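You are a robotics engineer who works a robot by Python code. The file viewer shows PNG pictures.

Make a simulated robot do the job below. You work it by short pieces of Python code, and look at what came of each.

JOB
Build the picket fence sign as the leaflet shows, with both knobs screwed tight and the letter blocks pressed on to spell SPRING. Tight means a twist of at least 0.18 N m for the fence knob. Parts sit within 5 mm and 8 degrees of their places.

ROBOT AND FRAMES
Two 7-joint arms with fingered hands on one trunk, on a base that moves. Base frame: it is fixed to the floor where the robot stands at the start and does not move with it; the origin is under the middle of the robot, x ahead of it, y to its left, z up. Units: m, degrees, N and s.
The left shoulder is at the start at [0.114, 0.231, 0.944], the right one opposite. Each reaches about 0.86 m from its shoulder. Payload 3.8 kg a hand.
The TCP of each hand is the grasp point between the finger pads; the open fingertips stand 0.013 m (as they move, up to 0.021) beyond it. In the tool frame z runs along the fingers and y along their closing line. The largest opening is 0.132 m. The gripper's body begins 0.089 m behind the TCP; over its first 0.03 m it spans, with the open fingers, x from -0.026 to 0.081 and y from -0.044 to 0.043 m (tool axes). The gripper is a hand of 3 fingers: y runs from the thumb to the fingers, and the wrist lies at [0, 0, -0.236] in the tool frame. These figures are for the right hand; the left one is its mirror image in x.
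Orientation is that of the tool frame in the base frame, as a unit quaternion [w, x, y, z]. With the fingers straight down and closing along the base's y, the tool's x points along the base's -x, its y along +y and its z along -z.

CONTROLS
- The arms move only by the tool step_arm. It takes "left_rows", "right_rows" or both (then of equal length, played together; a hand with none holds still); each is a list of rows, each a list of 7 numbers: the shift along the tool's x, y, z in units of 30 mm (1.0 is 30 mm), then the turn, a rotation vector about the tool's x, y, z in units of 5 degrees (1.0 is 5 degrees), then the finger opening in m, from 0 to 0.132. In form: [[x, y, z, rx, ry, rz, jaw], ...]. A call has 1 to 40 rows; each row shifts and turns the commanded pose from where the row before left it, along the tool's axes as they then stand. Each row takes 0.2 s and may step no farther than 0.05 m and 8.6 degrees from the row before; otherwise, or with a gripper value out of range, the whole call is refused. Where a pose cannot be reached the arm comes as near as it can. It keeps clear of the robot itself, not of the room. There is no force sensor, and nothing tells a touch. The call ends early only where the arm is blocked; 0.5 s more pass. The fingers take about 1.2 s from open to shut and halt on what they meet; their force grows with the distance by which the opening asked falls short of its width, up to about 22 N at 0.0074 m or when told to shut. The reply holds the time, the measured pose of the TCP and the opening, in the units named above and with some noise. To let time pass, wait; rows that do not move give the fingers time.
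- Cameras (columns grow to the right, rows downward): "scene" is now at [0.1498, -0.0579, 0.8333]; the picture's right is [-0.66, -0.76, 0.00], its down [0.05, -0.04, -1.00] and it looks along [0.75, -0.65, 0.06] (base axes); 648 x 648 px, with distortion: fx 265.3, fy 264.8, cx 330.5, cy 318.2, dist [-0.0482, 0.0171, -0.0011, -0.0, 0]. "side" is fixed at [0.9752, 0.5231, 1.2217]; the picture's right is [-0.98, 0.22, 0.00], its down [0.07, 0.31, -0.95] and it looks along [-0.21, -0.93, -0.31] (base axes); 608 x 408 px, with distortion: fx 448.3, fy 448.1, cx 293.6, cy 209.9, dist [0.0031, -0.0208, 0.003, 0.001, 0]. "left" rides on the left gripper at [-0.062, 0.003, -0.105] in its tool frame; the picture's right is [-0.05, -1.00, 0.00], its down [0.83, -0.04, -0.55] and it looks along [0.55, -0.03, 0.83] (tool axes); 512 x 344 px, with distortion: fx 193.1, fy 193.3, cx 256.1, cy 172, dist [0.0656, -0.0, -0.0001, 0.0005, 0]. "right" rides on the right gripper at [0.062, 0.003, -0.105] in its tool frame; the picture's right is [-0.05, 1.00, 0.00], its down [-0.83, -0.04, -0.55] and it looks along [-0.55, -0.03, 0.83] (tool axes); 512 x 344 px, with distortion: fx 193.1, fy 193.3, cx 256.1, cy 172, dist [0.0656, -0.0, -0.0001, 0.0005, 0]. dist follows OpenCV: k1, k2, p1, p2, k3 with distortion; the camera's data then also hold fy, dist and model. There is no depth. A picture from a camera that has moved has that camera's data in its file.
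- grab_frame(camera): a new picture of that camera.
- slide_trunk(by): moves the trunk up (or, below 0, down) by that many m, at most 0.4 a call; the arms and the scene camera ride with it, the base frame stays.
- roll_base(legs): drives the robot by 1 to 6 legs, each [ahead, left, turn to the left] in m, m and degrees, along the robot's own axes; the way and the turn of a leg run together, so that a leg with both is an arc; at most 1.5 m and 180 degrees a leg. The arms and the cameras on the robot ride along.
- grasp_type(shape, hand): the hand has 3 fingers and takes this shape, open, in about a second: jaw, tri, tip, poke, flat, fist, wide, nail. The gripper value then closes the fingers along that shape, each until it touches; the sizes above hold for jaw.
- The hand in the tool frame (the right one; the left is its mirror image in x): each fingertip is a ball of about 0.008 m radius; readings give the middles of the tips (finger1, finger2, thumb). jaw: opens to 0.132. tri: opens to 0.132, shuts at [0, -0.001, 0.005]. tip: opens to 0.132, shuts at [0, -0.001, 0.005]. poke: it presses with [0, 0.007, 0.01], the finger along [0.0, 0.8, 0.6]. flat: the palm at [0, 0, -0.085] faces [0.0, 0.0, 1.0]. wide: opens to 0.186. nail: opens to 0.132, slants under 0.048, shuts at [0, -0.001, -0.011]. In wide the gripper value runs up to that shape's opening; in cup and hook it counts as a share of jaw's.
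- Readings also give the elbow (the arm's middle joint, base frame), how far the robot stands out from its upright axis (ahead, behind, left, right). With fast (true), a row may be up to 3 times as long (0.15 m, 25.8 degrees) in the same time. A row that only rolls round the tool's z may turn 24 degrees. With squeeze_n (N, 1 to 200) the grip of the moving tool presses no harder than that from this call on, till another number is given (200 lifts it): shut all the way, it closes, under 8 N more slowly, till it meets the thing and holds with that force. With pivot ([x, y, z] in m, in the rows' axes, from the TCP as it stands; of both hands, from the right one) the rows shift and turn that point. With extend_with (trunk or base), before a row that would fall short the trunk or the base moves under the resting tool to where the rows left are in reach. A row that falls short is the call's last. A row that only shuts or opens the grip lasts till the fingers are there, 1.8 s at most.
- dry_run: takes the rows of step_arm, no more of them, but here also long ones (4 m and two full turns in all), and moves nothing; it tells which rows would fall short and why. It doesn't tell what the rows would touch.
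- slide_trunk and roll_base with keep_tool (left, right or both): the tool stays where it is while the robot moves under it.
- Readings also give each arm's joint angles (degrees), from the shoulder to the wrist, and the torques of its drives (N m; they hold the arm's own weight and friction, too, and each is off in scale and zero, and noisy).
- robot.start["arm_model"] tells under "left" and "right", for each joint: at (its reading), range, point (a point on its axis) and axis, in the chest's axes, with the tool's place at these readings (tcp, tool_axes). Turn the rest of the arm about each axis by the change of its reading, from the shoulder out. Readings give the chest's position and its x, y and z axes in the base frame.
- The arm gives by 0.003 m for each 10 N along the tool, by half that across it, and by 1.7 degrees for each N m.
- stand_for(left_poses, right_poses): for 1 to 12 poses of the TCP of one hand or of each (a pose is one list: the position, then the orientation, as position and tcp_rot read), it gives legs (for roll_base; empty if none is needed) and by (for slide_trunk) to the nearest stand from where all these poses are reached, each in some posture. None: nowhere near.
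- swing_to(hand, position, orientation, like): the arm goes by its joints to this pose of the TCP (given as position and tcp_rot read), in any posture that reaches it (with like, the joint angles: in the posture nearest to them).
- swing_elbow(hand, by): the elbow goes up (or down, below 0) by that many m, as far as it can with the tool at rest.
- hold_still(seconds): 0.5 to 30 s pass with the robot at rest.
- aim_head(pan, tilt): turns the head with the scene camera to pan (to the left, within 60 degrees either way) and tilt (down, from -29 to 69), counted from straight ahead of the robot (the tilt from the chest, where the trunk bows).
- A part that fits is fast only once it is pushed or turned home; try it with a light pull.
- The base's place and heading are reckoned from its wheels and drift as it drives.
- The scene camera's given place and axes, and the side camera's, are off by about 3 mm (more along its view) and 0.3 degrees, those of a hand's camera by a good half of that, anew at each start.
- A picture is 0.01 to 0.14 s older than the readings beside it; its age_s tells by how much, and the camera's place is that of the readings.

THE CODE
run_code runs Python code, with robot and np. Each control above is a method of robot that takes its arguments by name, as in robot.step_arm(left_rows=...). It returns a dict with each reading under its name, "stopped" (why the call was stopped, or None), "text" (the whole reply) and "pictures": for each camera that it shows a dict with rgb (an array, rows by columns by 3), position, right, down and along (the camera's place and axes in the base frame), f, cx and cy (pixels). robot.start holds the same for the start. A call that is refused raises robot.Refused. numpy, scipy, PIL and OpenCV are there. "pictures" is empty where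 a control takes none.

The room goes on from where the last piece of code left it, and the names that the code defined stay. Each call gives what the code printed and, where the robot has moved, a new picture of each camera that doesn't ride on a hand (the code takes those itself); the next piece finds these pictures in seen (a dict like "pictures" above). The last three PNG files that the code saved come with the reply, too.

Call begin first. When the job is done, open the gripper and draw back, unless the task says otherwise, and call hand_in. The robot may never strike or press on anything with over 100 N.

Request:
begin()

```text
The code runs in /workdir/runs/start0.
clock: 0.0
left_position: [0.4332, -0.0768, 1.0137]
left_tcp_rot: [0.0, -0.001, 1.0, 0.0]
left_gripper_width: 0.1319
left_shape: jaw
left_fingertips: [[-0.0125, 0.0737, 0.0056], [0.0111, 0.0746, 0.0052], [0.0002, -0.075, 0.0038]]
left_joint angles: [155.9, 29.6, -62.3, 71.3, -65.2, 115.2, -4.2]
left_joint torques: [16.63, 4.65, 4.9, -2.34, 0.05, 0.0, 0.01]
left_elbow: [0.3879, 0.185, 1.1129]
right_position: [0.412, -0.4333, 1.0697]
right_tcp_rot: [0.0, 0.0, 1.0, 0.0]
right_gripper_width: 0.1319
right_shape: jaw
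right_fingertips: [[0.0119, 0.0745, 0.0058], [-0.0122, 0.0744, 0.0043], [0.0006, -0.0744, 0.0046]]
right_joint angles: [43.7, 146.6, 3.1, 72.1, -39.4, 111.5, 93.0]
right_joint torques: [6.62, 10.27, 4.88, -4.39, 0.04, 0.0, 0.03]
right_elbow: [0.143, -0.4275, 1.175]
trunk travel left (down, up): [-0.225, 0.257]
robot x, y, heading: [0.0014, 0.0003, -0.3]
stands out: [0.52, 0.301, 0.295, 0.519]
chest position: [0.0684, -0.0004, 0.9312]
chest axes: [[0.8015, 0.0, -0.598], [0.0, 1.0, 0.0], [0.598, 0.0, 0.8015]]
head pan, tilt: [-41.0, -3.7]
at 0 s; pictures: scene, side
```

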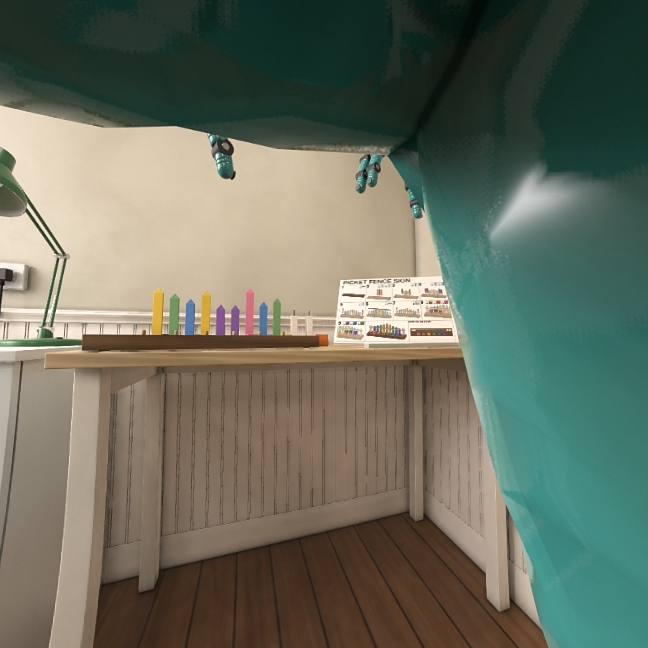

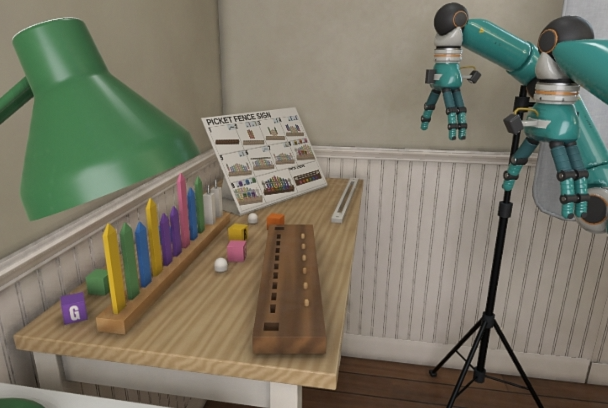

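```python
import numpy as np, cv2, json
from PIL import Image
print(robot.start.keys())
for k,v in robot.start.items():
    if k not in ('pictures','text'): print(k, v)
for k,p in robot.start['pictures'].items():
    print(k,{a:b for a,b in p.items() if a!='rgb'})
def save(p,name,s=1):
    im=Image.fromarray(p['rgb'] if isinstance(p,dict) else p)
    if s!=1: im=im.resize((int(im.width*s),int(im.height*s)),Image.LANCZOS)
    im.save(name)
r=robot.grab_frame(camera='left'); print(r.keys()); print(r['text'])
save(r['pictures']['left'],'l.png',2)
r=robot.grab_frame(camera='right')
save(r['pictures']['right'],'r.png',2)
save(robot.start['pictures']['side'],'s.png',2.5)
```

```text
dict_keys(['stopped', 'text', 'clock', 'left_position', 'left_tcp_rot', 'left_gripper_width', 'left_shape', 'left_fingertips', 'left_joint angles', 'left_joint torques', 'left_elbow', 'right_position', 'right_tcp_rot', 'right_gripper_width', 'right_shape', 'right_fingertips', 'right_joint angles', 'right_joint torques', 'right_elbow', 'trunk travel left (down, up)', 'robot x, y, heading', 'stands out', 'chest position', 'chest axes', 'head pan, tilt', 'pictures', 'arm_model'])
stopped None
clock 0.0
left_position [0.4332, -0.0768, 1.0137]
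left_tcp_rot [0.0, -0.001, 1.0, 0.0]
left_gripper_width 0.1319
left_shape jaw
left_fingertips [[-0.0125, 0.0737, 0.0056], [0.0111, 0.0746, 0.0052], [0.0002, -0.075, 0.0038]]
left_joint angles [155.9, 29.6, -62.3, 71.3, -65.2, 115.2, -4.2]
left_joint torques [16.63, 4.65, 4.9, -2.34, 0.05, 0.0, 0.01]
left_elbow [0.3879, 0.185, 1.1129]
right_position [0.412, -0.4333, 1.0697]
right_tcp_rot [0.0, 0.0, 1.0, 0.0]
right_gripper_width 0.1319
right_shape jaw
right_fingertips [[0.0119, 0.0745, 0.0058], [-0.0122, 0.0744, 0.0043], [0.0006, -0.0744, 0.0046]]
right_joint angles [43.7, 146.6, 3.1, 72.1, -39.4, 111.5, 93.0]
right_joint torques [6.62, 10.27, 4.88, -4.39, 0.04, 0.0, 0.03]
right_elbow [0.143, -0.4275, 1.175]
trunk travel left (down, up) [-0.225, 0.257]
robot x, y, heading [0.0014, 0.0003, -0.3]
stands out [0.52, 0.301, 0.295, 0.519]
chest position [0.0684, -0.0004, 0.9312]
chest axes [[0.8015, 0.0, -0.598], [0.0, 1.0, 0.0], [0.598, 0.0, 0.8015]]
head pan, tilt [-41.0, -3.7]
arm_model {'left': {'at': [155.94, 29.63, -62.26, 71.28, -65.25, 115.16, -4.16], 'range': [[-66.0, 170.0], [-23.0, 147.0], [-147.0, 147.0], [2.0, 144.0], [-164.0, 164.0], [-115.0, 115.0], [-172.0, 172.0]], 'point': [[0.02, 0.1739, 0.0], [0.0283, 0.2314, 0.0373], [0.0668, 0.2258, 0.1258], [0.1464, 0.1852, 0.3352], [0.1417, 0.1065, 0.3962], [0.101, -0.0761, 0.4734], [0.1339, -0.0762, 0.4293]], 'axis': [[0.0, -0.9553, -0.2955], [-0.9131, -0.1205, 0.3895], [-0.3981, 0.0577, -0.9155], [0.8491, -0.3546, -0.3916], [0.2011, 0.9024, -0.3812], [0.7991, 0.0739, 0.5966], [-0.5983, 0.0007, 0.8013]], 'slides': [False, False, False, False, False, False, False], 'tcp': [0.2424, -0.0763, 0.284], 'tool_axes': [[-0.8013, -0.0014, -0.5983], [-0.0007, 1.0, -0.0013], [0.5983, -0.0007, -0.8013]]}, 'right': {'at': [43.71, 146.56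, 3.1, 72.13, -39.41, 111.47, 92.99], 'range': [[-66.0, 170.0], [-23.0, 147.0], [-147.0, 147.0], [2.0, 144.0], [-164.0, 164.0], [-115.0, 115.0], [-172.0, 172.0]], 'point': [[0.02, -0.1739, 0.0], [0.0341, -0.2412, 0.0054], [-0.0083, -0.2996, 0.0699], [-0.0867, -0.4284, 0.2403], [-0.0554, -0.443, 0.3339], [0.0509, -0.4331, 0.5058], [0.0838, -0.4331, 0.4618]], 'axis': [[0.0, -0.9553, 0.2955], [-0.7228, -0.2042, -0.6602], [-0.4383, -0.6031, 0.6665], [-0.5725, 0.7589, 0.3102], [0.525, 0.0488, 0.8497], [-0.0426, 0.9986, -0.031], [0.5988, 0.0007, -0.8009]], 'slides': [False, False, False, False, False, False, False], 'tcp': [0.1924, -0.4329, 0.3165], 'tool_axes': [[-0.8009, -0.0004, -0.5988], [-0.0008, 1.0, 0.0003], [0.5988, 0.0007, -0.8009]]}}
scene {'position': array([ 0.1498, -0.0579,  0.8333]), 'right': array([-0.6557, -0.755 ,  0.    ]), 'down': array([ 0.049 , -0.0426, -0.9979]), 'along': array([ 0.7534, -0.6543,  0.0649]), 'f': 265.3, 'cx': 330.5, 'cy': 318.2, 'fy': 264.8, 'dist': array([-0.0482,  0.0171, -0.0011, -0.    ,  0.    ]), 'model': 'radial', 'age_s': 0.119}
right {'position': array([ 0.3504, -0.4298,  1.1756]), 'right': array([ 5.240e-02,  9.987e-01, -2.000e-04]), 'down': array([ 0.83  , -0.0434,  0.556 ]), 'along': array([ 0.5552, -0.0294, -0.8312]), 'f': 193.1, 'cx': 256.1, 'cy': 172.0, 'fy': 193.3, 'dist': array([ 0.0656, -0.    , -0.0001,  0.0005,  0.    ]), 'model': 'radial', 'age_s': 0.104}
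left {'position': array([ 0.4947, -0.0745,  1.1203]), 'right': array([ 0.0534, -0.9986,  0.0027]), 'down': array([-0.831 , -0.043 ,  0.5545]), 'along': array([-0.5536, -0.0319, -0.8322]), 'f': 193.1, 'cx': 256.1, 'cy': 172.0, 'fy': 193.3, 'dist': array([ 0.0656, -0.    , -0.0001,  0.0005,  0.    ]), 'model': 'radial', 'age_s': 0.116}
side {'position': array([0.9752, 0.5231, 1.2217]), 'right': array([-0.9763,  0.2162,  0.    ]), 'down': array([ 0.068 ,  0.3072, -0.9492]), 'along': array([-0.2052, -0.9268, -0.3146]), 'f': 448.3, 'cx': 293.6, 'cy': 209.9, 'fy': 448.1, 'dist': array([ 0.0031, -0.0208,  0.003 ,  0.001 ,  0.    ]), 'model': 'radial', 'age_s': 0.114}
dict_keys(['stopped', 'text', 'taken', 'pictures'])
taken
at 0 s; pictures: l.png, r.png, s.png
```

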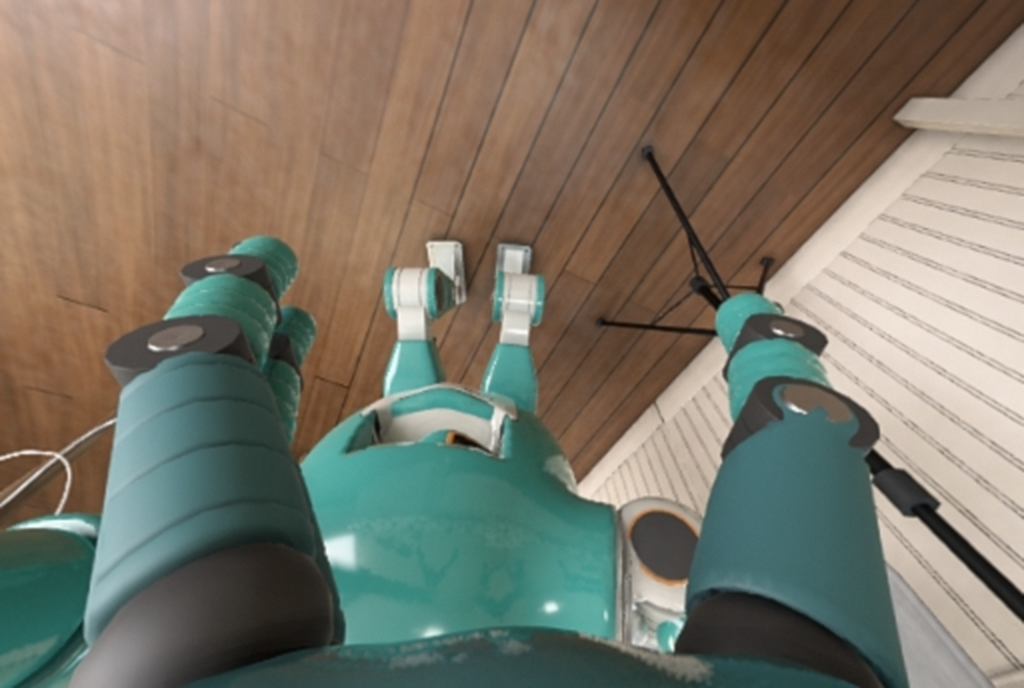

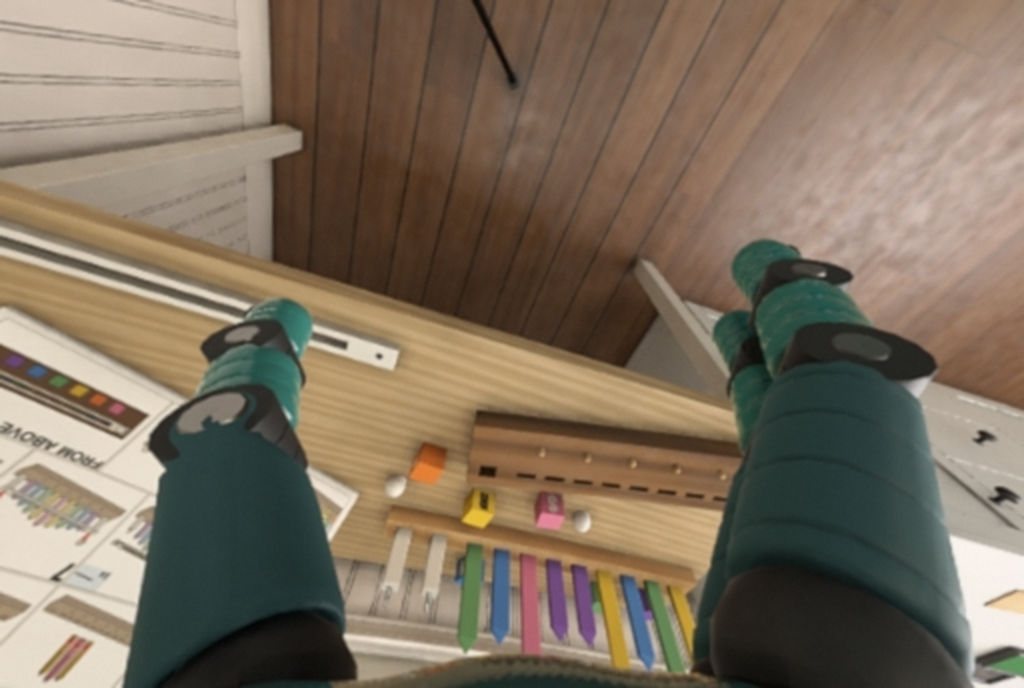

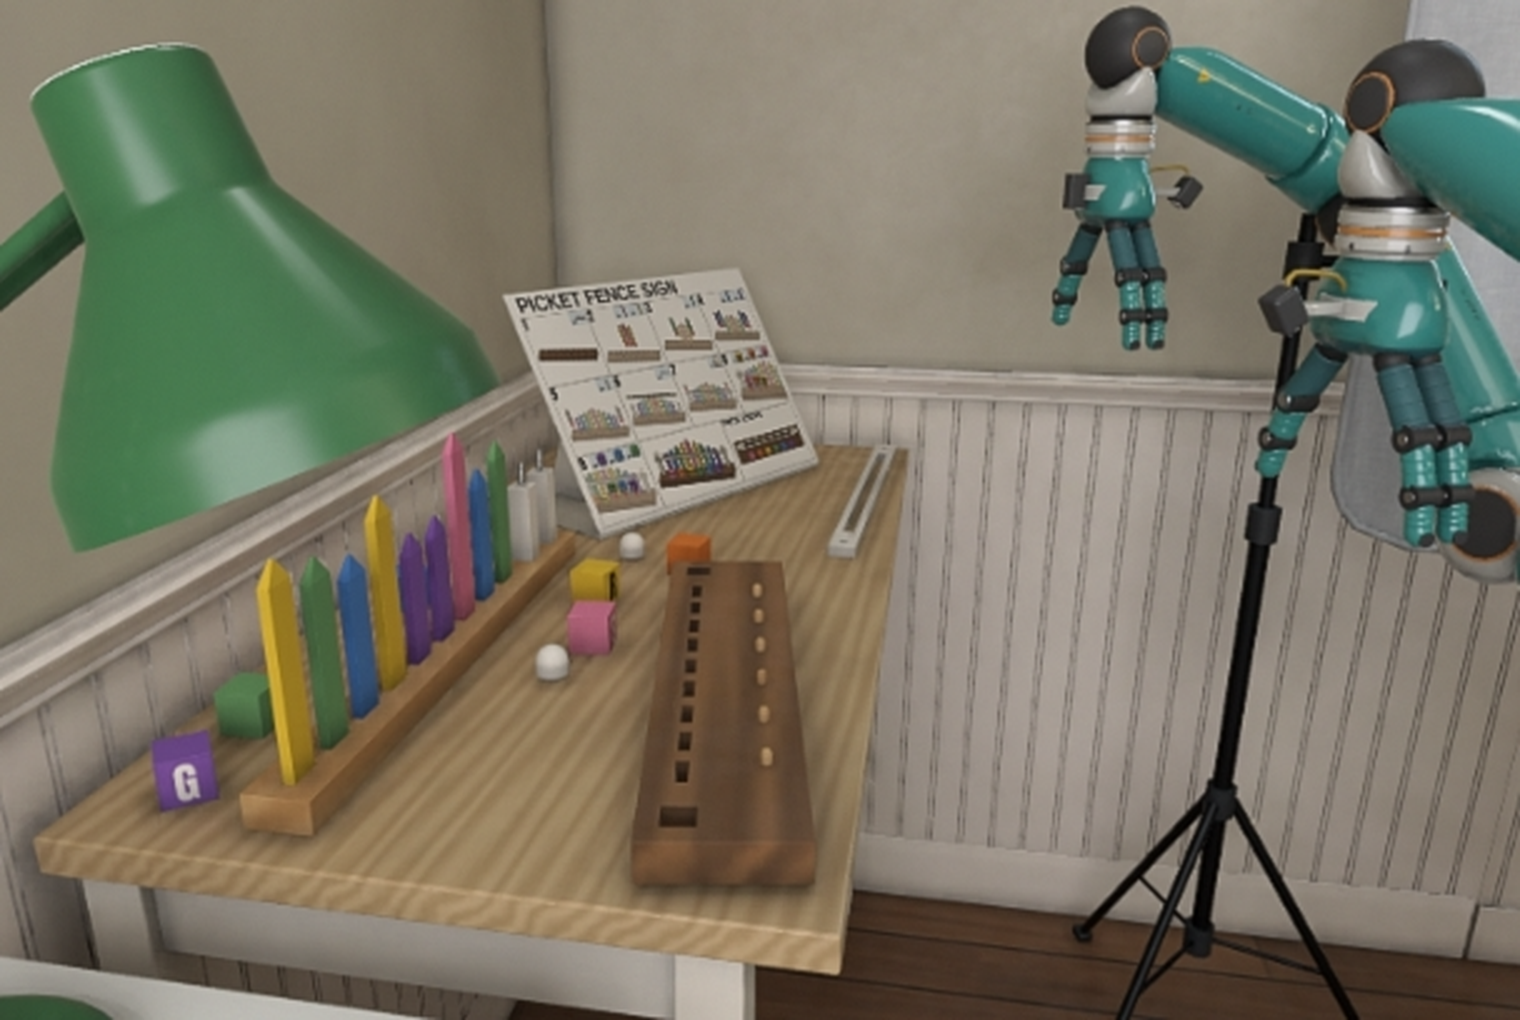

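```python
from scipy.spatial.transform import Rotation as Rot
def K(p): return np.array([[p['f'],0,p['cx']],[0,p.get('fy',p['f']),p['cy']],[0,0,1]])
def Rc(p): 
    R=np.array([p['right'],p['down'],p['along']],float).T
    u,s,vt=np.linalg.svd(R); return u@vt
def ray(p,uv):
    n=cv2.undistortPointsIter(np.array([[uv]],float),K(p),np.array(p['dist'],float),None,None,(cv2.TERM_CRITERIA_COUNT|cv2.TERM_CRITERIA_EPS,100,1e-9))[0,0]
    d=Rc(p)@np.array([n[0],n[1],1.]); return np.array(p['position'],float),d/np.linalg.norm(d)
def proj(p,X):
    X=np.atleast_2d(np.array(X,float)); Xc=(X-np.array(p['position']))@Rc(p)
    uv,_=cv2.projectPoints(Xc,np.zeros(3),np.zeros(3),K(p),np.array(p['dist'],float)); return uv[:,0]
def onz(p,uv,z):
    o,d=ray(p,uv); return o+d*(z-o[2])/d[2]
def tri(obs):
    A=np.zeros((3,3));b=np.zeros(3)
    for p,uv in obs:
        o,d=ray(p,uv);M=np.eye(3)-np.outer(d,d);A+=M;b+=M@o
    X=np.linalg.solve(A,b)
    return X,[np.round(proj(p,X)[0]-np.array(uv),1) for p,uv in obs]
np.set_printoptions(precision=4,suppress=True,linewidth=160)
P=robot.start['pictures']
sc,sd,rc=P['scene'],P['side'],P['right']
print('leaflet TL',tri([(sc,(340,279)),(sd,(503/2.5,295/2.5))]))
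print('leaflet TR',tri([(sc,(441,276)),(sd,(740/2.5,268/2.5))]))
print('leaflet BL',tri([(sc,(334,343)),(sd,(602/2.5,535/2.5)),(rc,(179,248))]))
print('table corner',tri([(sc,(45,354)),(sd,(843/2.5,938/2.5))]))
print('pink top',tri([(sc,(250,289)),(sd,(453/2.5,432/2.5))]))
print('yellow top',tri([(sc,(159,289)),(sd,(273/2.5,558/2.5))]))
for n,uv in dict(a=(843,938),b=(38,835),c=(908,449),base1=(636,882),base2=(815,884),rail=(842,552),rail2=(885,448),G=(187,808),green=(240,738),rack0=(280,833),rack1=(565,555)).items():
    print(n,onz(sd,np.array(uv)/2.5,0.78))
save(sc,'s.png',2)
```

```text
leaflet TL (array([ 0.9524, -0.8073,  1.0688]), [array([-0.1,  0.2]), array([ 0.1, -0.2])])
leaflet TR (array([ 0.6238, -1.0351,  1.0659]), [array([ 0.5, -1.3]), array([-0.6,  1.4])])
leaflet BL (array([ 0.8607, -0.6915,  0.8072]), [array([-0.1, -0.3]), array([-0. ,  0.3]), array([-0.2, -0.1])])
table corner (array([0.8009, 0.0206, 0.8005]), [array([ 0.4, -0.3]), array([0.1, 0.4])])
pink top (array([ 1.0085, -0.4386,  0.9943]), [array([ 0.2, -0.6]), array([-0.2,  1. ])])
yellow top (array([ 1.1152, -0.1835,  0.9795]), [array([ 0.3, -0.5]), array([-0.2,  1.2])])
a [ 0.7923 -0.0047  0.78  ]
b [ 1.2983 -0.2247  0.78  ]
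c [ 0.3376 -1.0895  0.78  ]
base1 [ 0.9048 -0.0845  0.78  ]
base2 [ 0.7938 -0.0579  0.78  ]
rail [ 0.5859 -0.6522  0.78  ]
rail2 [ 0.3708 -1.1033  0.78  ]
G [ 1.2056 -0.2385  0.78  ]
green [ 1.188  -0.3375  0.78  ]
rack0 [ 1.1358 -0.1913  0.78  ]
rack1 [ 0.9023 -0.7118  0.78  ]
at 0 s; pictures: s.png
```

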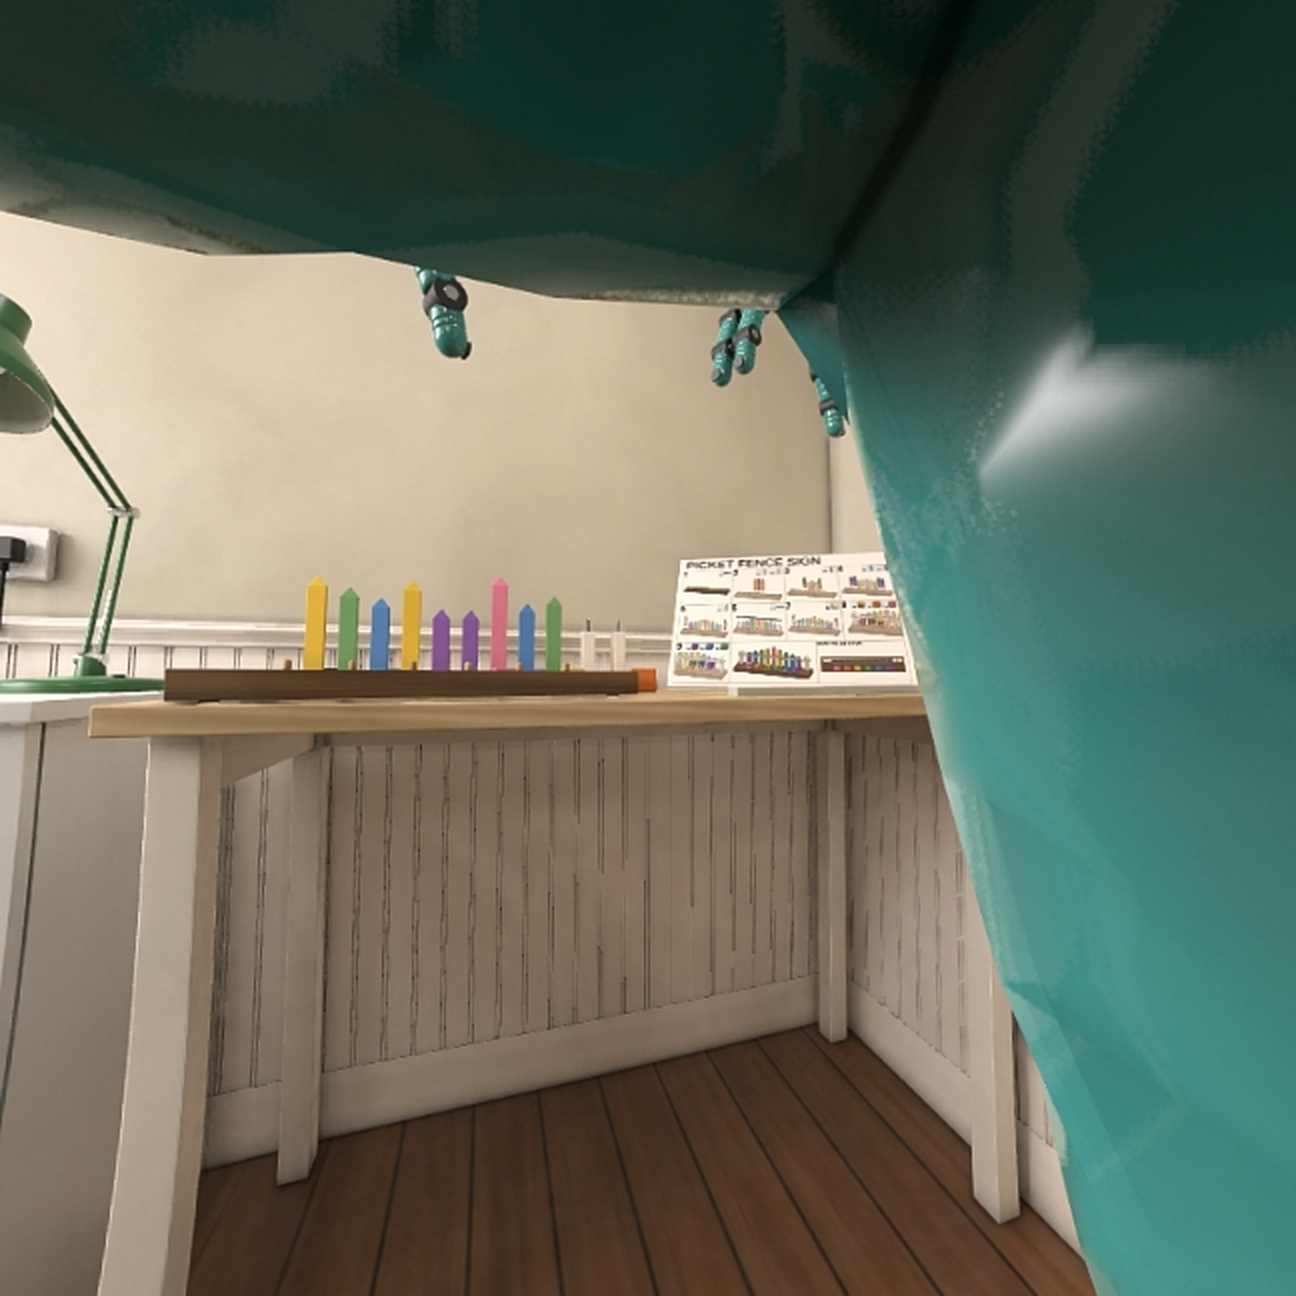

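```python
for n,uv in dict(a=(843,938),b=(38,835),c=(908,449),base1=(636,882),base2=(815,884),rail=(842,552),rail2=(885,448),G=(187,808),green=(240,738),rack0=(280,833),rack1=(565,555)).items():
    print(n,onz(sd,np.array(uv)/2.5,0.80))
print('tripod foot',onz(sd,(1082/2.5,935/2.5),0.01), onz(rc,(257,42),0.01))
lc=P['left']
for uv in [(324,76),(300,161),(383,130)]: print(onz(lc,uv,0.01))
print('tripod hub',tri([(sd,(1200/2.5,940/2.5)),(lc,(349,143))]))
r=robot.slide_trunk(by=0.2); print(r['text'])
r=robot.aim_head(pan=-25,tilt=5); print(r['text'])
```

```text
a [0.8006 0.0192 0.8   ]
b [ 1.2837 -0.1908  0.8   ]
c [ 0.3665 -1.0165  0.8   ]
base1 [ 0.908 -0.057  0.8  ]
base2 [ 0.802  -0.0316  0.8   ]
rail [ 0.6035 -0.599   0.8   ]
rail2 [ 0.3982 -1.0296  0.8   ]
G [ 1.1952 -0.204   0.8   ]
green [ 1.1784 -0.2986  0.8   ]
rack0 [ 1.1285 -0.159   0.8   ]
rack1 [ 0.9056 -0.6559  0.8   ]
tripod foot [ 0.0901 -0.8483  0.01  ] [ 0.3627 -0.4265  0.01  ]
[ 0.3614 -0.4316  0.01  ]
[-0.1414 -0.4033  0.01  ]
[ 0.0912 -0.8475  0.01  ]
tripod hub (array([ 0.0958, -0.5646,  0.2224]), [array([0.1, 0. ]), array([ 0., -0.])])
clock: 3.6
left_position: [0.4332, -0.0767, 1.2151]
left_tcp_rot: [0.0, -0.001, 1.0, 0.0]
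left_gripper_width: 0.1319
left_shape: jaw
left_fingertips: [[-0.0125, 0.0737, 0.0056], [0.0111, 0.0746, 0.0052], [0.0002, -0.075, 0.0038]]
left_joint angles: [140.1, 24.9, -62.9, 60.0, -68.1, 114.7, -15.1]
left_joint torques: [16.31, 6.52, 4.5, -1.8, 0.1, -0.02, 0.07]
left_elbow: [0.3356, 0.1716, 1.3143]
right_position: [0.4126, -0.4339, 1.2686]
right_tcp_rot: [-0.001, 0.001, 1.0, 0.0]
right_gripper_width: 0.1319
right_shape: jaw
right_fingertips: [[0.0119, 0.0745, 0.0058], [-0.0122, 0.0744, 0.0043], [0.0006, -0.0744, 0.0046]]
right_joint angles: [6.5, 146.9, 18.5, 60.1, -38.8, 110.8, 89.2]
right_joint torques: [10.54, 8.3, 4.33, -4.57, 0.04, 0.02, 0.03]
right_elbow: [0.1454, -0.41, 1.3799]
trunk travel left (down, up): [-0.425, 0.057]
robot x, y, heading: [0.0014, 0.0003, -0.3]
stands out: [0.52, 0.28, 0.301, 0.518]
chest position: [0.0235, 0.0002, 1.1286]
chest axes: [[0.9391, 0.0, -0.3437], [0.0, 1.0, 0.0], [0.3437, 0.0, 0.9391]]
head pan, tilt: [-41.0, 0.0]
clock: 4.8
left_position: [0.4333, -0.0766, 1.2148]
left_tcp_rot: [0.0, -0.001, 1.0, 0.0]
left_gripper_width: 0.1319
left_shape: jaw
left_fingertips: [[-0.0125, 0.0737, 0.0056], [0.0111, 0.0746, 0.0052], [0.0002, -0.075, 0.0038]]
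left_joint angles: [140.1, 24.9, -62.9, 60.1, -68.2, 114.7, -15.1]
left_joint torques: [16.53, 5.42, 4.07, -1.66, 0.02, 0.03, 0.09]
left_elbow: [0.3356, 0.1716, 1.3143]
right_position: [0.4125, -0.4339, 1.269]
right_tcp_rot: [-0.001, 0.001, 1.0, 0.0]
right_gripper_width: 0.1319
right_shape: jaw
right_fingertips: [[0.0119, 0.0745, 0.0058], [-0.0122, 0.0744, 0.0043], [0.0006, -0.0744, 0.0046]]
right_joint angles: [6.6, 146.9, 18.5, 60.1, -38.8, 110.9, 89.2]
right_joint torques: [10.11, 8.52, 4.34, -4.5, 0.04, 0.01, 0.02]
right_elbow: [0.1454, -0.41, 1.3799]
trunk travel left (down, up): [-0.425, 0.057]
robot x, y, heading: [0.0014, 0.0003, -0.3]
stands out: [0.52, 0.28, 0.301, 0.518]
chest position: [0.0235, 0.0002, 1.1286]
chest axes: [[0.9391, 0.0, -0.3437], [0.0, 1.0, 0.0], [0.3437, 0.0, 0.9391]]
head pan, tilt: [-25.0, 5.1]
at 5 s; pictures: scene, side
```

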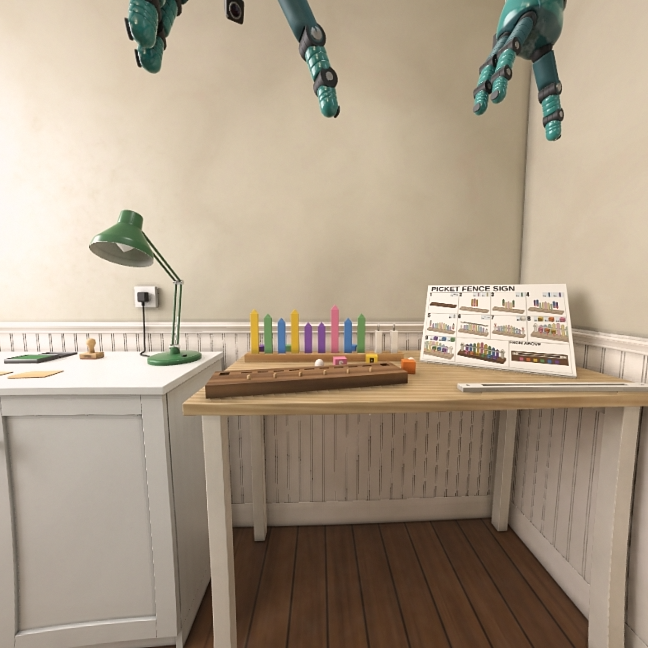

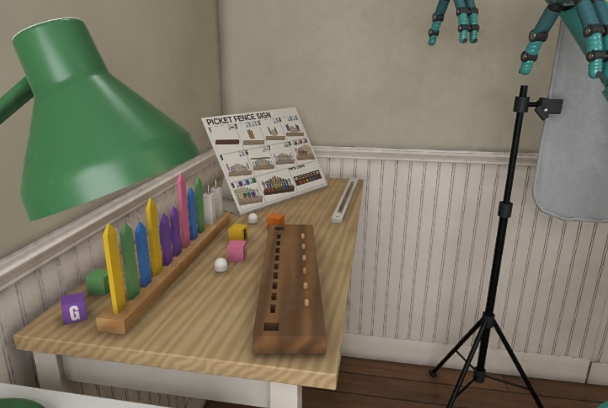

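```python
import time, os
print(os.cpu_count())
O=np.array([0.8006,0.0192,0.0]); ang=np.radians(-22.74)
RT=np.array([[np.cos(ang),-np.sin(ang),0],[np.sin(ang),np.cos(ang),0],[0,0,1]])
def toT(X): return (np.array(X)-O)@RT
def toB(X): return np.array(X)@RT.T+O
r=robot.aim_head(pan=-60,tilt=15); 
p=robot.grab_frame(camera='scene')['pictures']['scene']; save(p,'a.png',1.3); print({a:b for a,b in p.items() if a!='rgb'})
r=robot.aim_head(pan=40,tilt=15); 
p=robot.grab_frame(camera='scene')['pictures']['scene']; save(p,'b.png',1.3); print({a:b for a,b in p.items() if a!='rgb'})
r=robot.aim_head(pan=-25,tilt=35); 
o,d=ray(sd,(523,86)); t=(-0.565-o[1])/d[1]; print('pole top',o+t*d, toT(o+t*d))
print([m for m in dir(robot) if not m.startswith('_')])
```

```text
2
{'position': array([ 0.1676, -0.0671,  1.0134]), 'right': array([-0.7182, -0.6959,  0.    ]), 'down': array([-0.179 ,  0.1848, -0.9663]), 'along': array([ 0.6724, -0.694 , -0.2573]), 'f': 265.3, 'cx': 330.5, 'cy': 318.2, 'fy': 264.8, 'dist': array([-0.0482,  0.0171, -0.0011, -0.    ,  0.    ]), 'model': 'radial', 'age_s': 0.092}
{'position': array([0.174 , 0.0601, 1.0134]), 'right': array([ 0.6439, -0.7651,  0.    ]), 'down': array([-0.1969, -0.1657, -0.9663]), 'along': array([ 0.7393,  0.6222, -0.2574]), 'f': 265.3, 'cx': 330.5, 'cy': 318.2, 'fy': 264.8, 'dist': array([-0.0482,  0.0171, -0.0011, -0.    ,  0.    ]), 'model': 'radial', 'age_s': 0.119}
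pole top [ 0.1008 -0.565   1.1605] [-0.4196 -0.8093  1.1605]
['Refused', 'start']
at 10 s; pictures: scene, side, a.png, b.png
```

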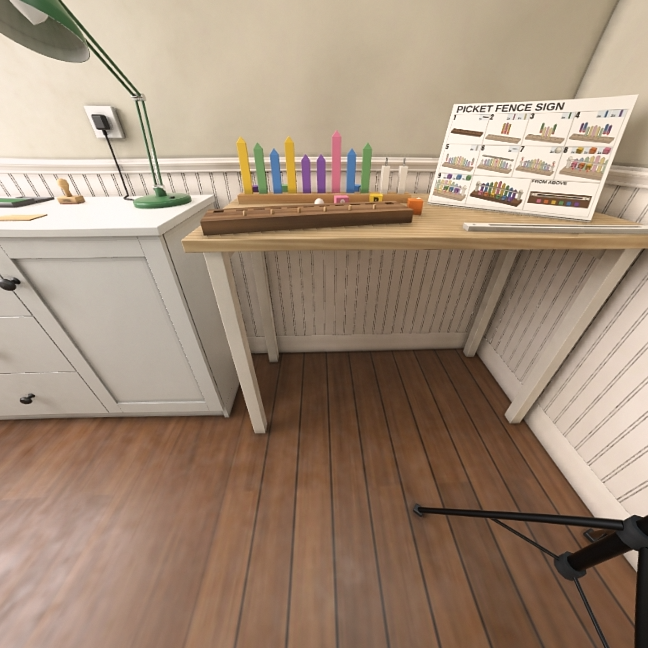

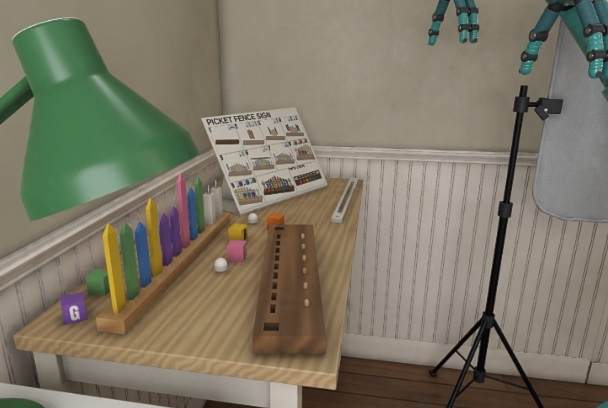

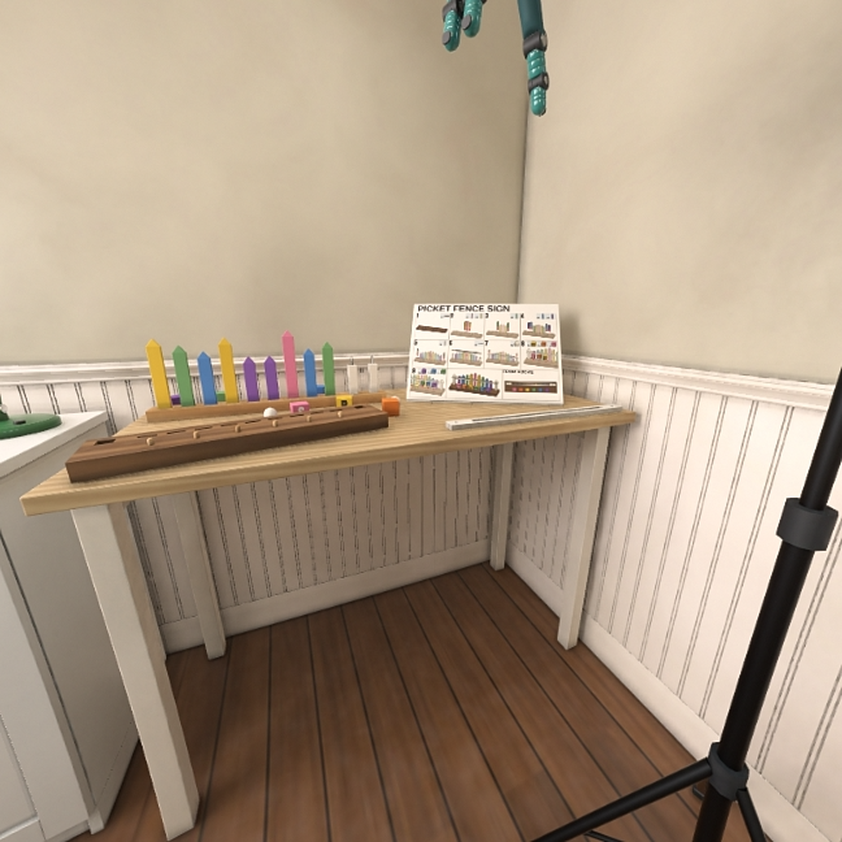

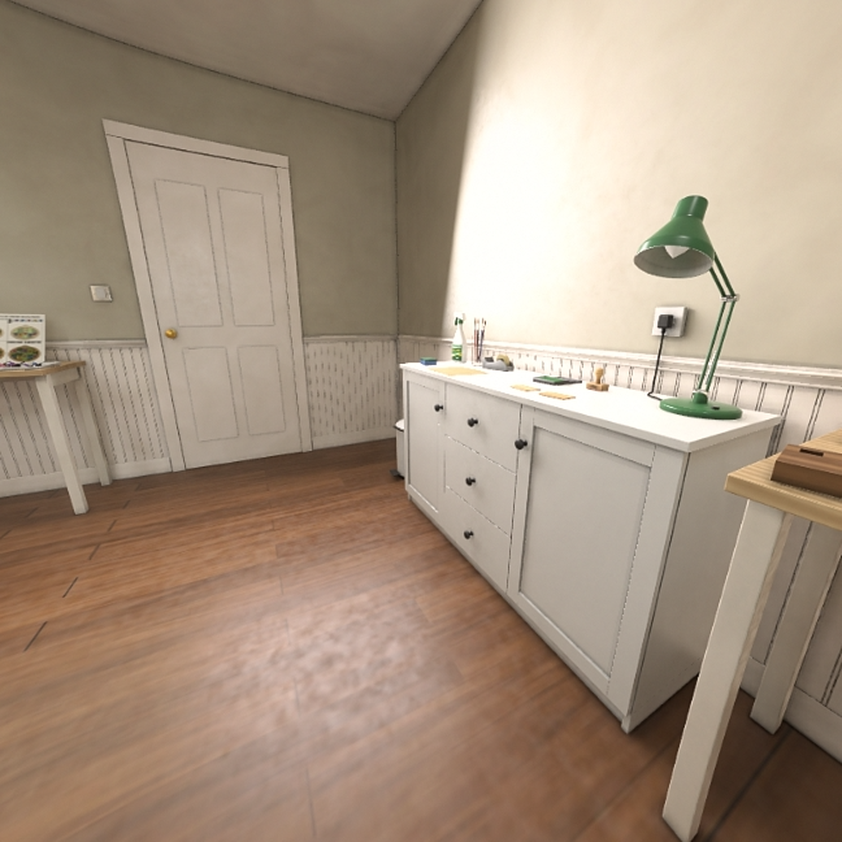

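```python
AM=robot.start['arm_model']
def fk(side,q,chest=None,full=False):
    m=AM[side]; R=np.eye(3); t=np.zeros(3); pts=[];axs=[]
    for i in range(7):
        p=np.array(m['point'][i]); a=np.array(m['axis'][i]); a=a/np.linalg.norm(a)
        pts.append(R@p+t); axs.append(R@a)
        Ri=Rot.from_rotvec(a*np.radians(q[i]-m['at'][i])).as_matrix()
        t=R@(p-Ri@p)+t; R=R@Ri
    pos=R@np.array(m['tcp'])+t; Rt=R@np.array(m['tool_axes']).T
    pts=np.array(pts);axs=np.array(axs)
    if chest is not None:
        cp,cR=chest; pos=cR@pos+cp; Rt=cR@Rt; pts=pts@cR.T+cp; axs=axs@cR.T
    return (pos,Rt,pts,axs) if full else (pos,Rt)
def chest_of(r): return np.array(r['chest position']),np.array(r['chest axes']).T
def q2R(q): return Rot.from_quat([q[1],q[2],q[3],q[0]]).as_matrix()
def R2q(R): x=Rot.from_matrix(R).as_quat(); return [float(x[3]),float(x[0]),float(x[1]),float(x[2])]
S=r
for s in ('left','right'):
    p,R,pts,axs=fk(s,S[s+'_joint angles'],chest_of(S),True); print(p,S[s+'_position']); print(pts)
print('feet',[onz(lc,uv,0.02) for uv in [(213,121),(232,121),(249,123),(266,123),(233,152)]])
pb=robot.grab_frame(camera='scene')['pictures']['scene']
print('lamp top',toT(tri([(pb,(0,0)),(sd,(48,20))])[0]))
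pbb={'position': np.array([0.174 , 0.0601, 1.0134]), 'right': np.array([ 0.6439, -0.7651,  0.    ]), 'down': np.array([-0.1969, -0.1657, -0.9663]), 'along': np.array([ 0.7393,  0.6222, -0.2574]), 'f': 265.3, 'cx': 330.5, 'cy': 318.2, 'fy': 264.8, 'dist': np.array([-0.0482,  0.0171, -0.0011, -0.    ,  0.    ])}
X=tri([(pbb,(693/1.3,197/1.3)),(sd,(48,25))]);print(X,toT(X[0]))
for uv in [(160,200),(30,215)]: 
    pass
print('table legs', toT(onz(pb,(260,432),0)), toT(onz(pb,(513,421),0)), 'foot', toT(onz(pb,(417,511),0.01)))
def Rdown(yaw): # fingers down; yaw about table z of the default pose (x to -u, y to +v)
    return RT@Rot.from_euler('z',yaw,degrees=True).as_matrix()@np.diag([-1.,1,-1])
pose=lambda X,R: [float(v) for v in toB(X)]+R2q(R)
print(robot.stand_for(right_poses=[pose([0.12,-0.1,0.95],Rdown(0)),pose([0.12,-0.5,0.95],Rdown(0)),pose([0.36,-0.5,0.95],Rdown(0)),pose([0.36,-0.1,0.95],Rdown(0))])['text'])
```

```text
[ 0.4336 -0.0761  1.2146] [0.4332, -0.0766, 1.2151]
[[ 0.0424  0.1741  1.1217]
 [ 0.0665  0.2325  1.1496]
 [ 0.1497  0.2231  1.198 ]
 [ 0.3373  0.1731  1.3168]
 [ 0.3853  0.1012  1.3664]
 [ 0.4335 -0.0763  1.4509]
 [ 0.4335 -0.0763  1.3959]]
[ 0.4123 -0.4325  1.2711] [0.4113, -0.4317, 1.27]
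[[ 0.0424 -0.1737  1.1217]
 [ 0.0446 -0.2426  1.121 ]
 [ 0.0657 -0.2955  1.1993]
 [ 0.143  -0.4099  1.3802]
 [ 0.2235 -0.4296  1.4357]
 [ 0.4127 -0.4324  1.5075]
 [ 0.4126 -0.4325  1.4525]]
feet [array([0.1034, 0.1512, 0.02  ]), array([0.1097, 0.0418, 0.02  ]), array([ 0.1033, -0.0569,  0.02  ]), array([ 0.1085, -0.156 ,  0.02  ]), array([-0.0916,  0.0391,  0.02  ])]
lamp top [0.1786 0.266  1.2091]
(array([1.0732, 0.1432, 1.2512]), [array([-0.2,  1.5]), array([ 0.6, -4.7])]) [0.2034 0.2198 1.2512]
table legs [ 0.0623 -0.0302  0.    ] [ 0.0649 -1.0837  0.    ] foot [-0.2402 -0.5769  0.01  ]
legs: [[0.525, 0.0, 0.0], [0.0, 0.0, 15.0]]
by: 0.0
at 10 s; pictures: scene, side
```

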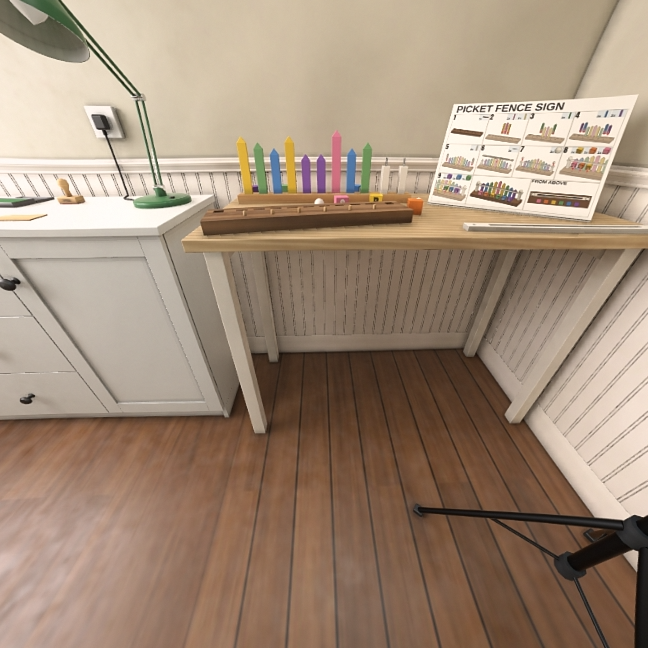

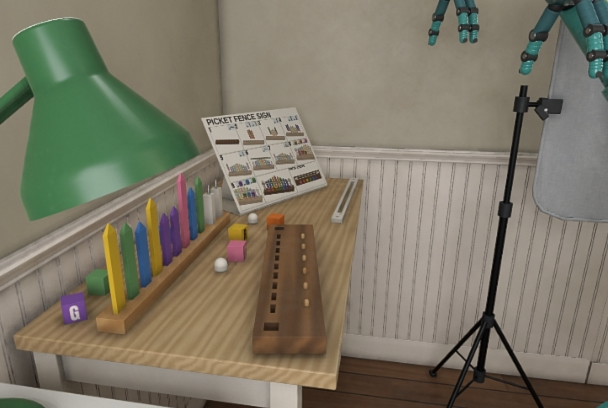

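```python
def brief(r):
    global S
    if 'left_position' in r: S=r
    print('t',r.get('clock'),'stopped',r['stopped'])
    for s in ('left','right'):
        print(' ',s,'T',toT(r[s+'_position']),'w',r[s+'_gripper_width'],'q',r[s+'_joint angles'],'elb',toT(r[s+'_elbow']))
    print('  base',r['robot x, y, heading'],toT(list(r['robot x, y, heading'][:2])+[0]),'chest',toT(r['chest position']),'trunk',r['trunk travel left (down, up)'],'out',r['stands out'])
r=robot.roll_base(legs=[[0.35,0,0],[0,0,-22.5]]); brief(r); print(r['text'][-300:])
r=robot.aim_head(pan=0,tilt=35); S=r
```

```text
t 13.2 stopped None
  left T [ 0.0221 -0.2639  1.215 ] w 0.1319 q [140.1, 24.9, -62.9, 60.1, -68.2, 114.7, -15.1] elb [-0.0781 -0.0145  1.3145]
  right T [ 0.0074 -0.6202  1.2705] w 0.1319 q [6.6, 146.9, 18.5, 60.1, -38.8, 110.9, 89.2] elb [-0.2634 -0.6052  1.3809]
  base [0.346, -0.0017, -21.8] [-0.4112 -0.195   0.    ] chest [-0.3895 -0.195   1.1267] trunk [-0.425, 0.057] out [0.521, 0.28, 0.301, 0.518]
3809]
trunk travel left (down, up): [-0.425, 0.057]
robot x, y, heading: [0.346, -0.0017, -21.8]
stands out: [0.521, 0.28, 0.301, 0.518]
chest position: [0.366, -0.0101, 1.1267]
chest axes: [[0.8716, -0.3492, -0.344], [0.3719, 0.9283, -0.0002], [0.3194, -0.1277, 0.939]]
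head pan, tilt: [-24.9, 35.0]
at 15 s; pictures: scene, side
```

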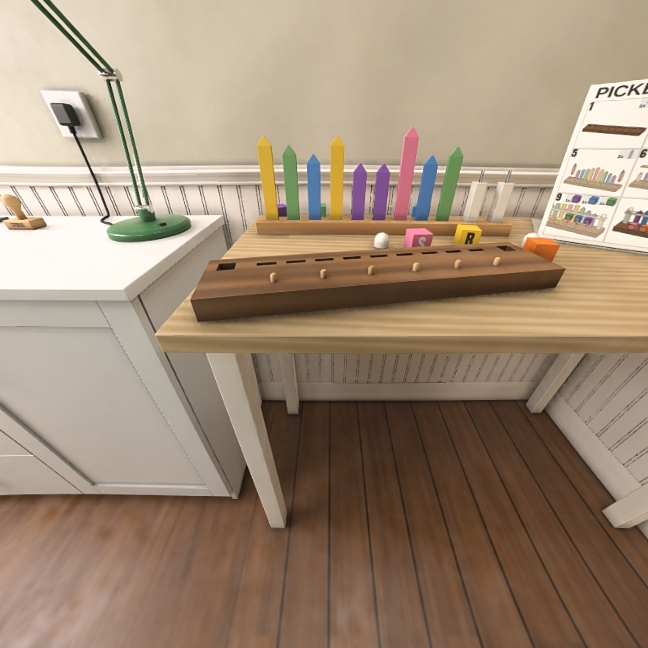

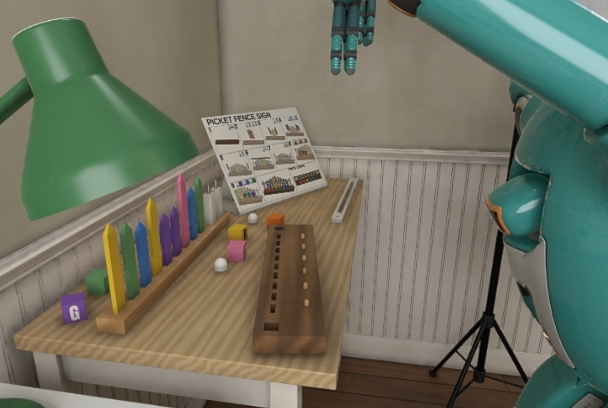

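```python
r=robot.roll_base(legs=[[0.13,-0.10,0]]); brief(r)
from scipy.optimize import least_squares
def rerr(Ra,Rb): return Rot.from_matrix(Ra@Rb.T).as_rotvec()
def ik(side,pos,R,q0,chest=None,marg=3,wreg=2e-5,it=60):
    chest=chest or chest_of(S)
    rg=np.array(AM[side]['range']); lo=rg[:,0]+marg; hi=rg[:,1]-marg
    q=np.clip(np.array(q0,float),lo,hi)
    for k in range(it):
        p,Rt,pts,axs=fk(side,q,chest,True)
        e=np.r_[pos-p,0.2*rerr(R,Rt)]
        if np.linalg.norm(e)<2e-5: break
        J=np.vstack([np.cross(axs,p-pts).T,0.2*axs.T])
        free=np.ones(7,bool)
        for _ in range(3):
            Jf=J*free
            dq=np.degrees(Jf.T@np.linalg.solve(Jf@Jf.T+1e-4*np.eye(6),e))
            bad=free&(((q<=lo+1e-6)&(dq<0))|((q>=hi-1e-6)&(dq>0)))
            if not bad.any(): break
            free&=~bad
        m=np.abs(dq).max()
        if m>20: dq*=20/m
        q=np.clip(q+dq,lo,hi)
    p,Rt=fk(side,q,chest)
    return q,np.linalg.norm(pos-p),np.degrees(np.linalg.norm(rerr(R,Rt)))
def ik_all(side,pos,R,n=20,chest=None,marg=5,seed=0):
    rng=np.random.default_rng(seed); rg=np.array(AM[side]['range']); out=[]
    for i in range(n):
        q,ep,er=ik(side,pos,R,rng.uniform(rg[:,0],rg[:,1]),chest,marg)
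        if ep<1e-3 and er<0.5:
            el=fk(side,q,chest or chest_of(S),True)[2][3]
            out.append((np.minimum(q-rg[:,0],rg[:,1]-q).min(),q,el))
    out.sort(key=lambda a:-a[0]); return out
def Rlook(side,campos,target,upvec):
    # tool pose so that the hand camera sits at campos, looks at target, picture-up ~ upvec (all base frame)
    sx=1 if side=='right' else -1
    p0=P[side]; Rt0=q2R(robot.start[side+'_tcp_rot']); Rct=Rt0.T@Rc(p0); tc=Rt0.T@(p0['position']-np.array(robot.start[side+'_position']))
    z=np.array(target)-np.array(campos); z/=np.linalg.norm(z)
    x=np.cross(z,upvec); x/=np.linalg.norm(x); y=np.cross(z,x)
    R=np.array([x,y,z]).T@Rct.T
    return np.array(campos)-R@tc,R
Lc=np.array([0.29,-0.836,0.935]); Ln=np.array([-0.843*0.875,0.537*0.875,0.485])
for up in ([0,0,1],[0,0,-1]):
    pos,R=Rlook('right',toB(Lc+0.24*Ln),toB(Lc),up); print(toT(pos),RT.T@R)
    for o in ik_all('right',pos,R)[:5]: print(o[0],o[1],toT(o[2]))
```

```text
t 16.7 stopped None
  left T [ 0.1514 -0.3602  1.2146] w 0.1319 q [140.1, 24.9, -62.9, 60.1, -68.1, 114.7, -15.1] elb [ 0.0538 -0.1144  1.3192]
  right T [ 0.1351 -0.7161  1.2717] w 0.1319 q [6.6, 147.0, 18.5, 60.0, -38.8, 110.9, 89.2] elb [-0.1336 -0.6971  1.3794]
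  base [0.4303, -0.1376, -21.9] [-0.2809 -0.2878  0.    ] chest [-0.2601 -0.2906  1.1277] trunk [-0.425, 0.057] out [0.52, 0.28, 0.301, 0.518]
[ 0.2064 -0.7825  0.9987] [[-0.0419 -0.5404  0.8404]
 [ 0.0888 -0.8398 -0.5356]
 [ 0.9952  0.0522  0.0831]]
12.119807147747679 [  3.1295  65.9834  -1.1194 131.8802 145.5243  72.2482  -3.3841] [-0.2375 -0.8269  0.9844]
11.777698338718125 [  4.2816  48.8556   7.4598 131.9342 -34.6509 -61.7635 160.2223] [-0.2562 -0.7779  0.9095]
10.268923813976812 [ 100.8546   99.0425 -125.9857  133.7311  -25.6773  -97.4635 -139.1413] [-0.108  -0.8267  1.1954]
7.547451928984259 [   8.8373   86.3439  -17.2965  132.231   -30.4439  -84.1883 -164.4525] [-0.1934 -0.8519  1.0817]
7.185831617268292 [   8.5643   85.9688  -16.8286  132.2132  -30.5504  -83.9756 -164.8142] [-0.1944 -0.8518  1.0798]
[ 0.2    -0.7789  0.9854] [[-0.7772  0.4971  0.3858]
 [ 0.4329  0.8674 -0.2454]
 [-0.4566 -0.0237 -0.8893]]
28.66805220897912 [ 73.5141 111.543  -54.2717 115.3319  81.7785 -69.0491 -26.6915] [-0.1669 -0.8316  1.2306]
25.212393289128123 [116.4359   2.2124  97.5479 116.0166 108.6336  84.5698  26.4791] [ 0.0975 -0.4254  1.1515]
19.38247698277368 [-28.7717 109.8706  48.8161 109.33   -98.3732  70.0873 152.6175] [-0.1678 -0.8311  1.2246]
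19.374809227880917 [-24.1887 109.8024  44.3663 109.5443 -98.2319  70.1753 152.6252] [-0.1678 -0.8313  1.2241]
13.128765823645779 [ 135.0675    8.1821  116.3847  115.6483  -80.8509  -63.5452 -158.8712] [ 0.078  -0.4296  1.2557]
at 17 s; pictures: scene, side
```

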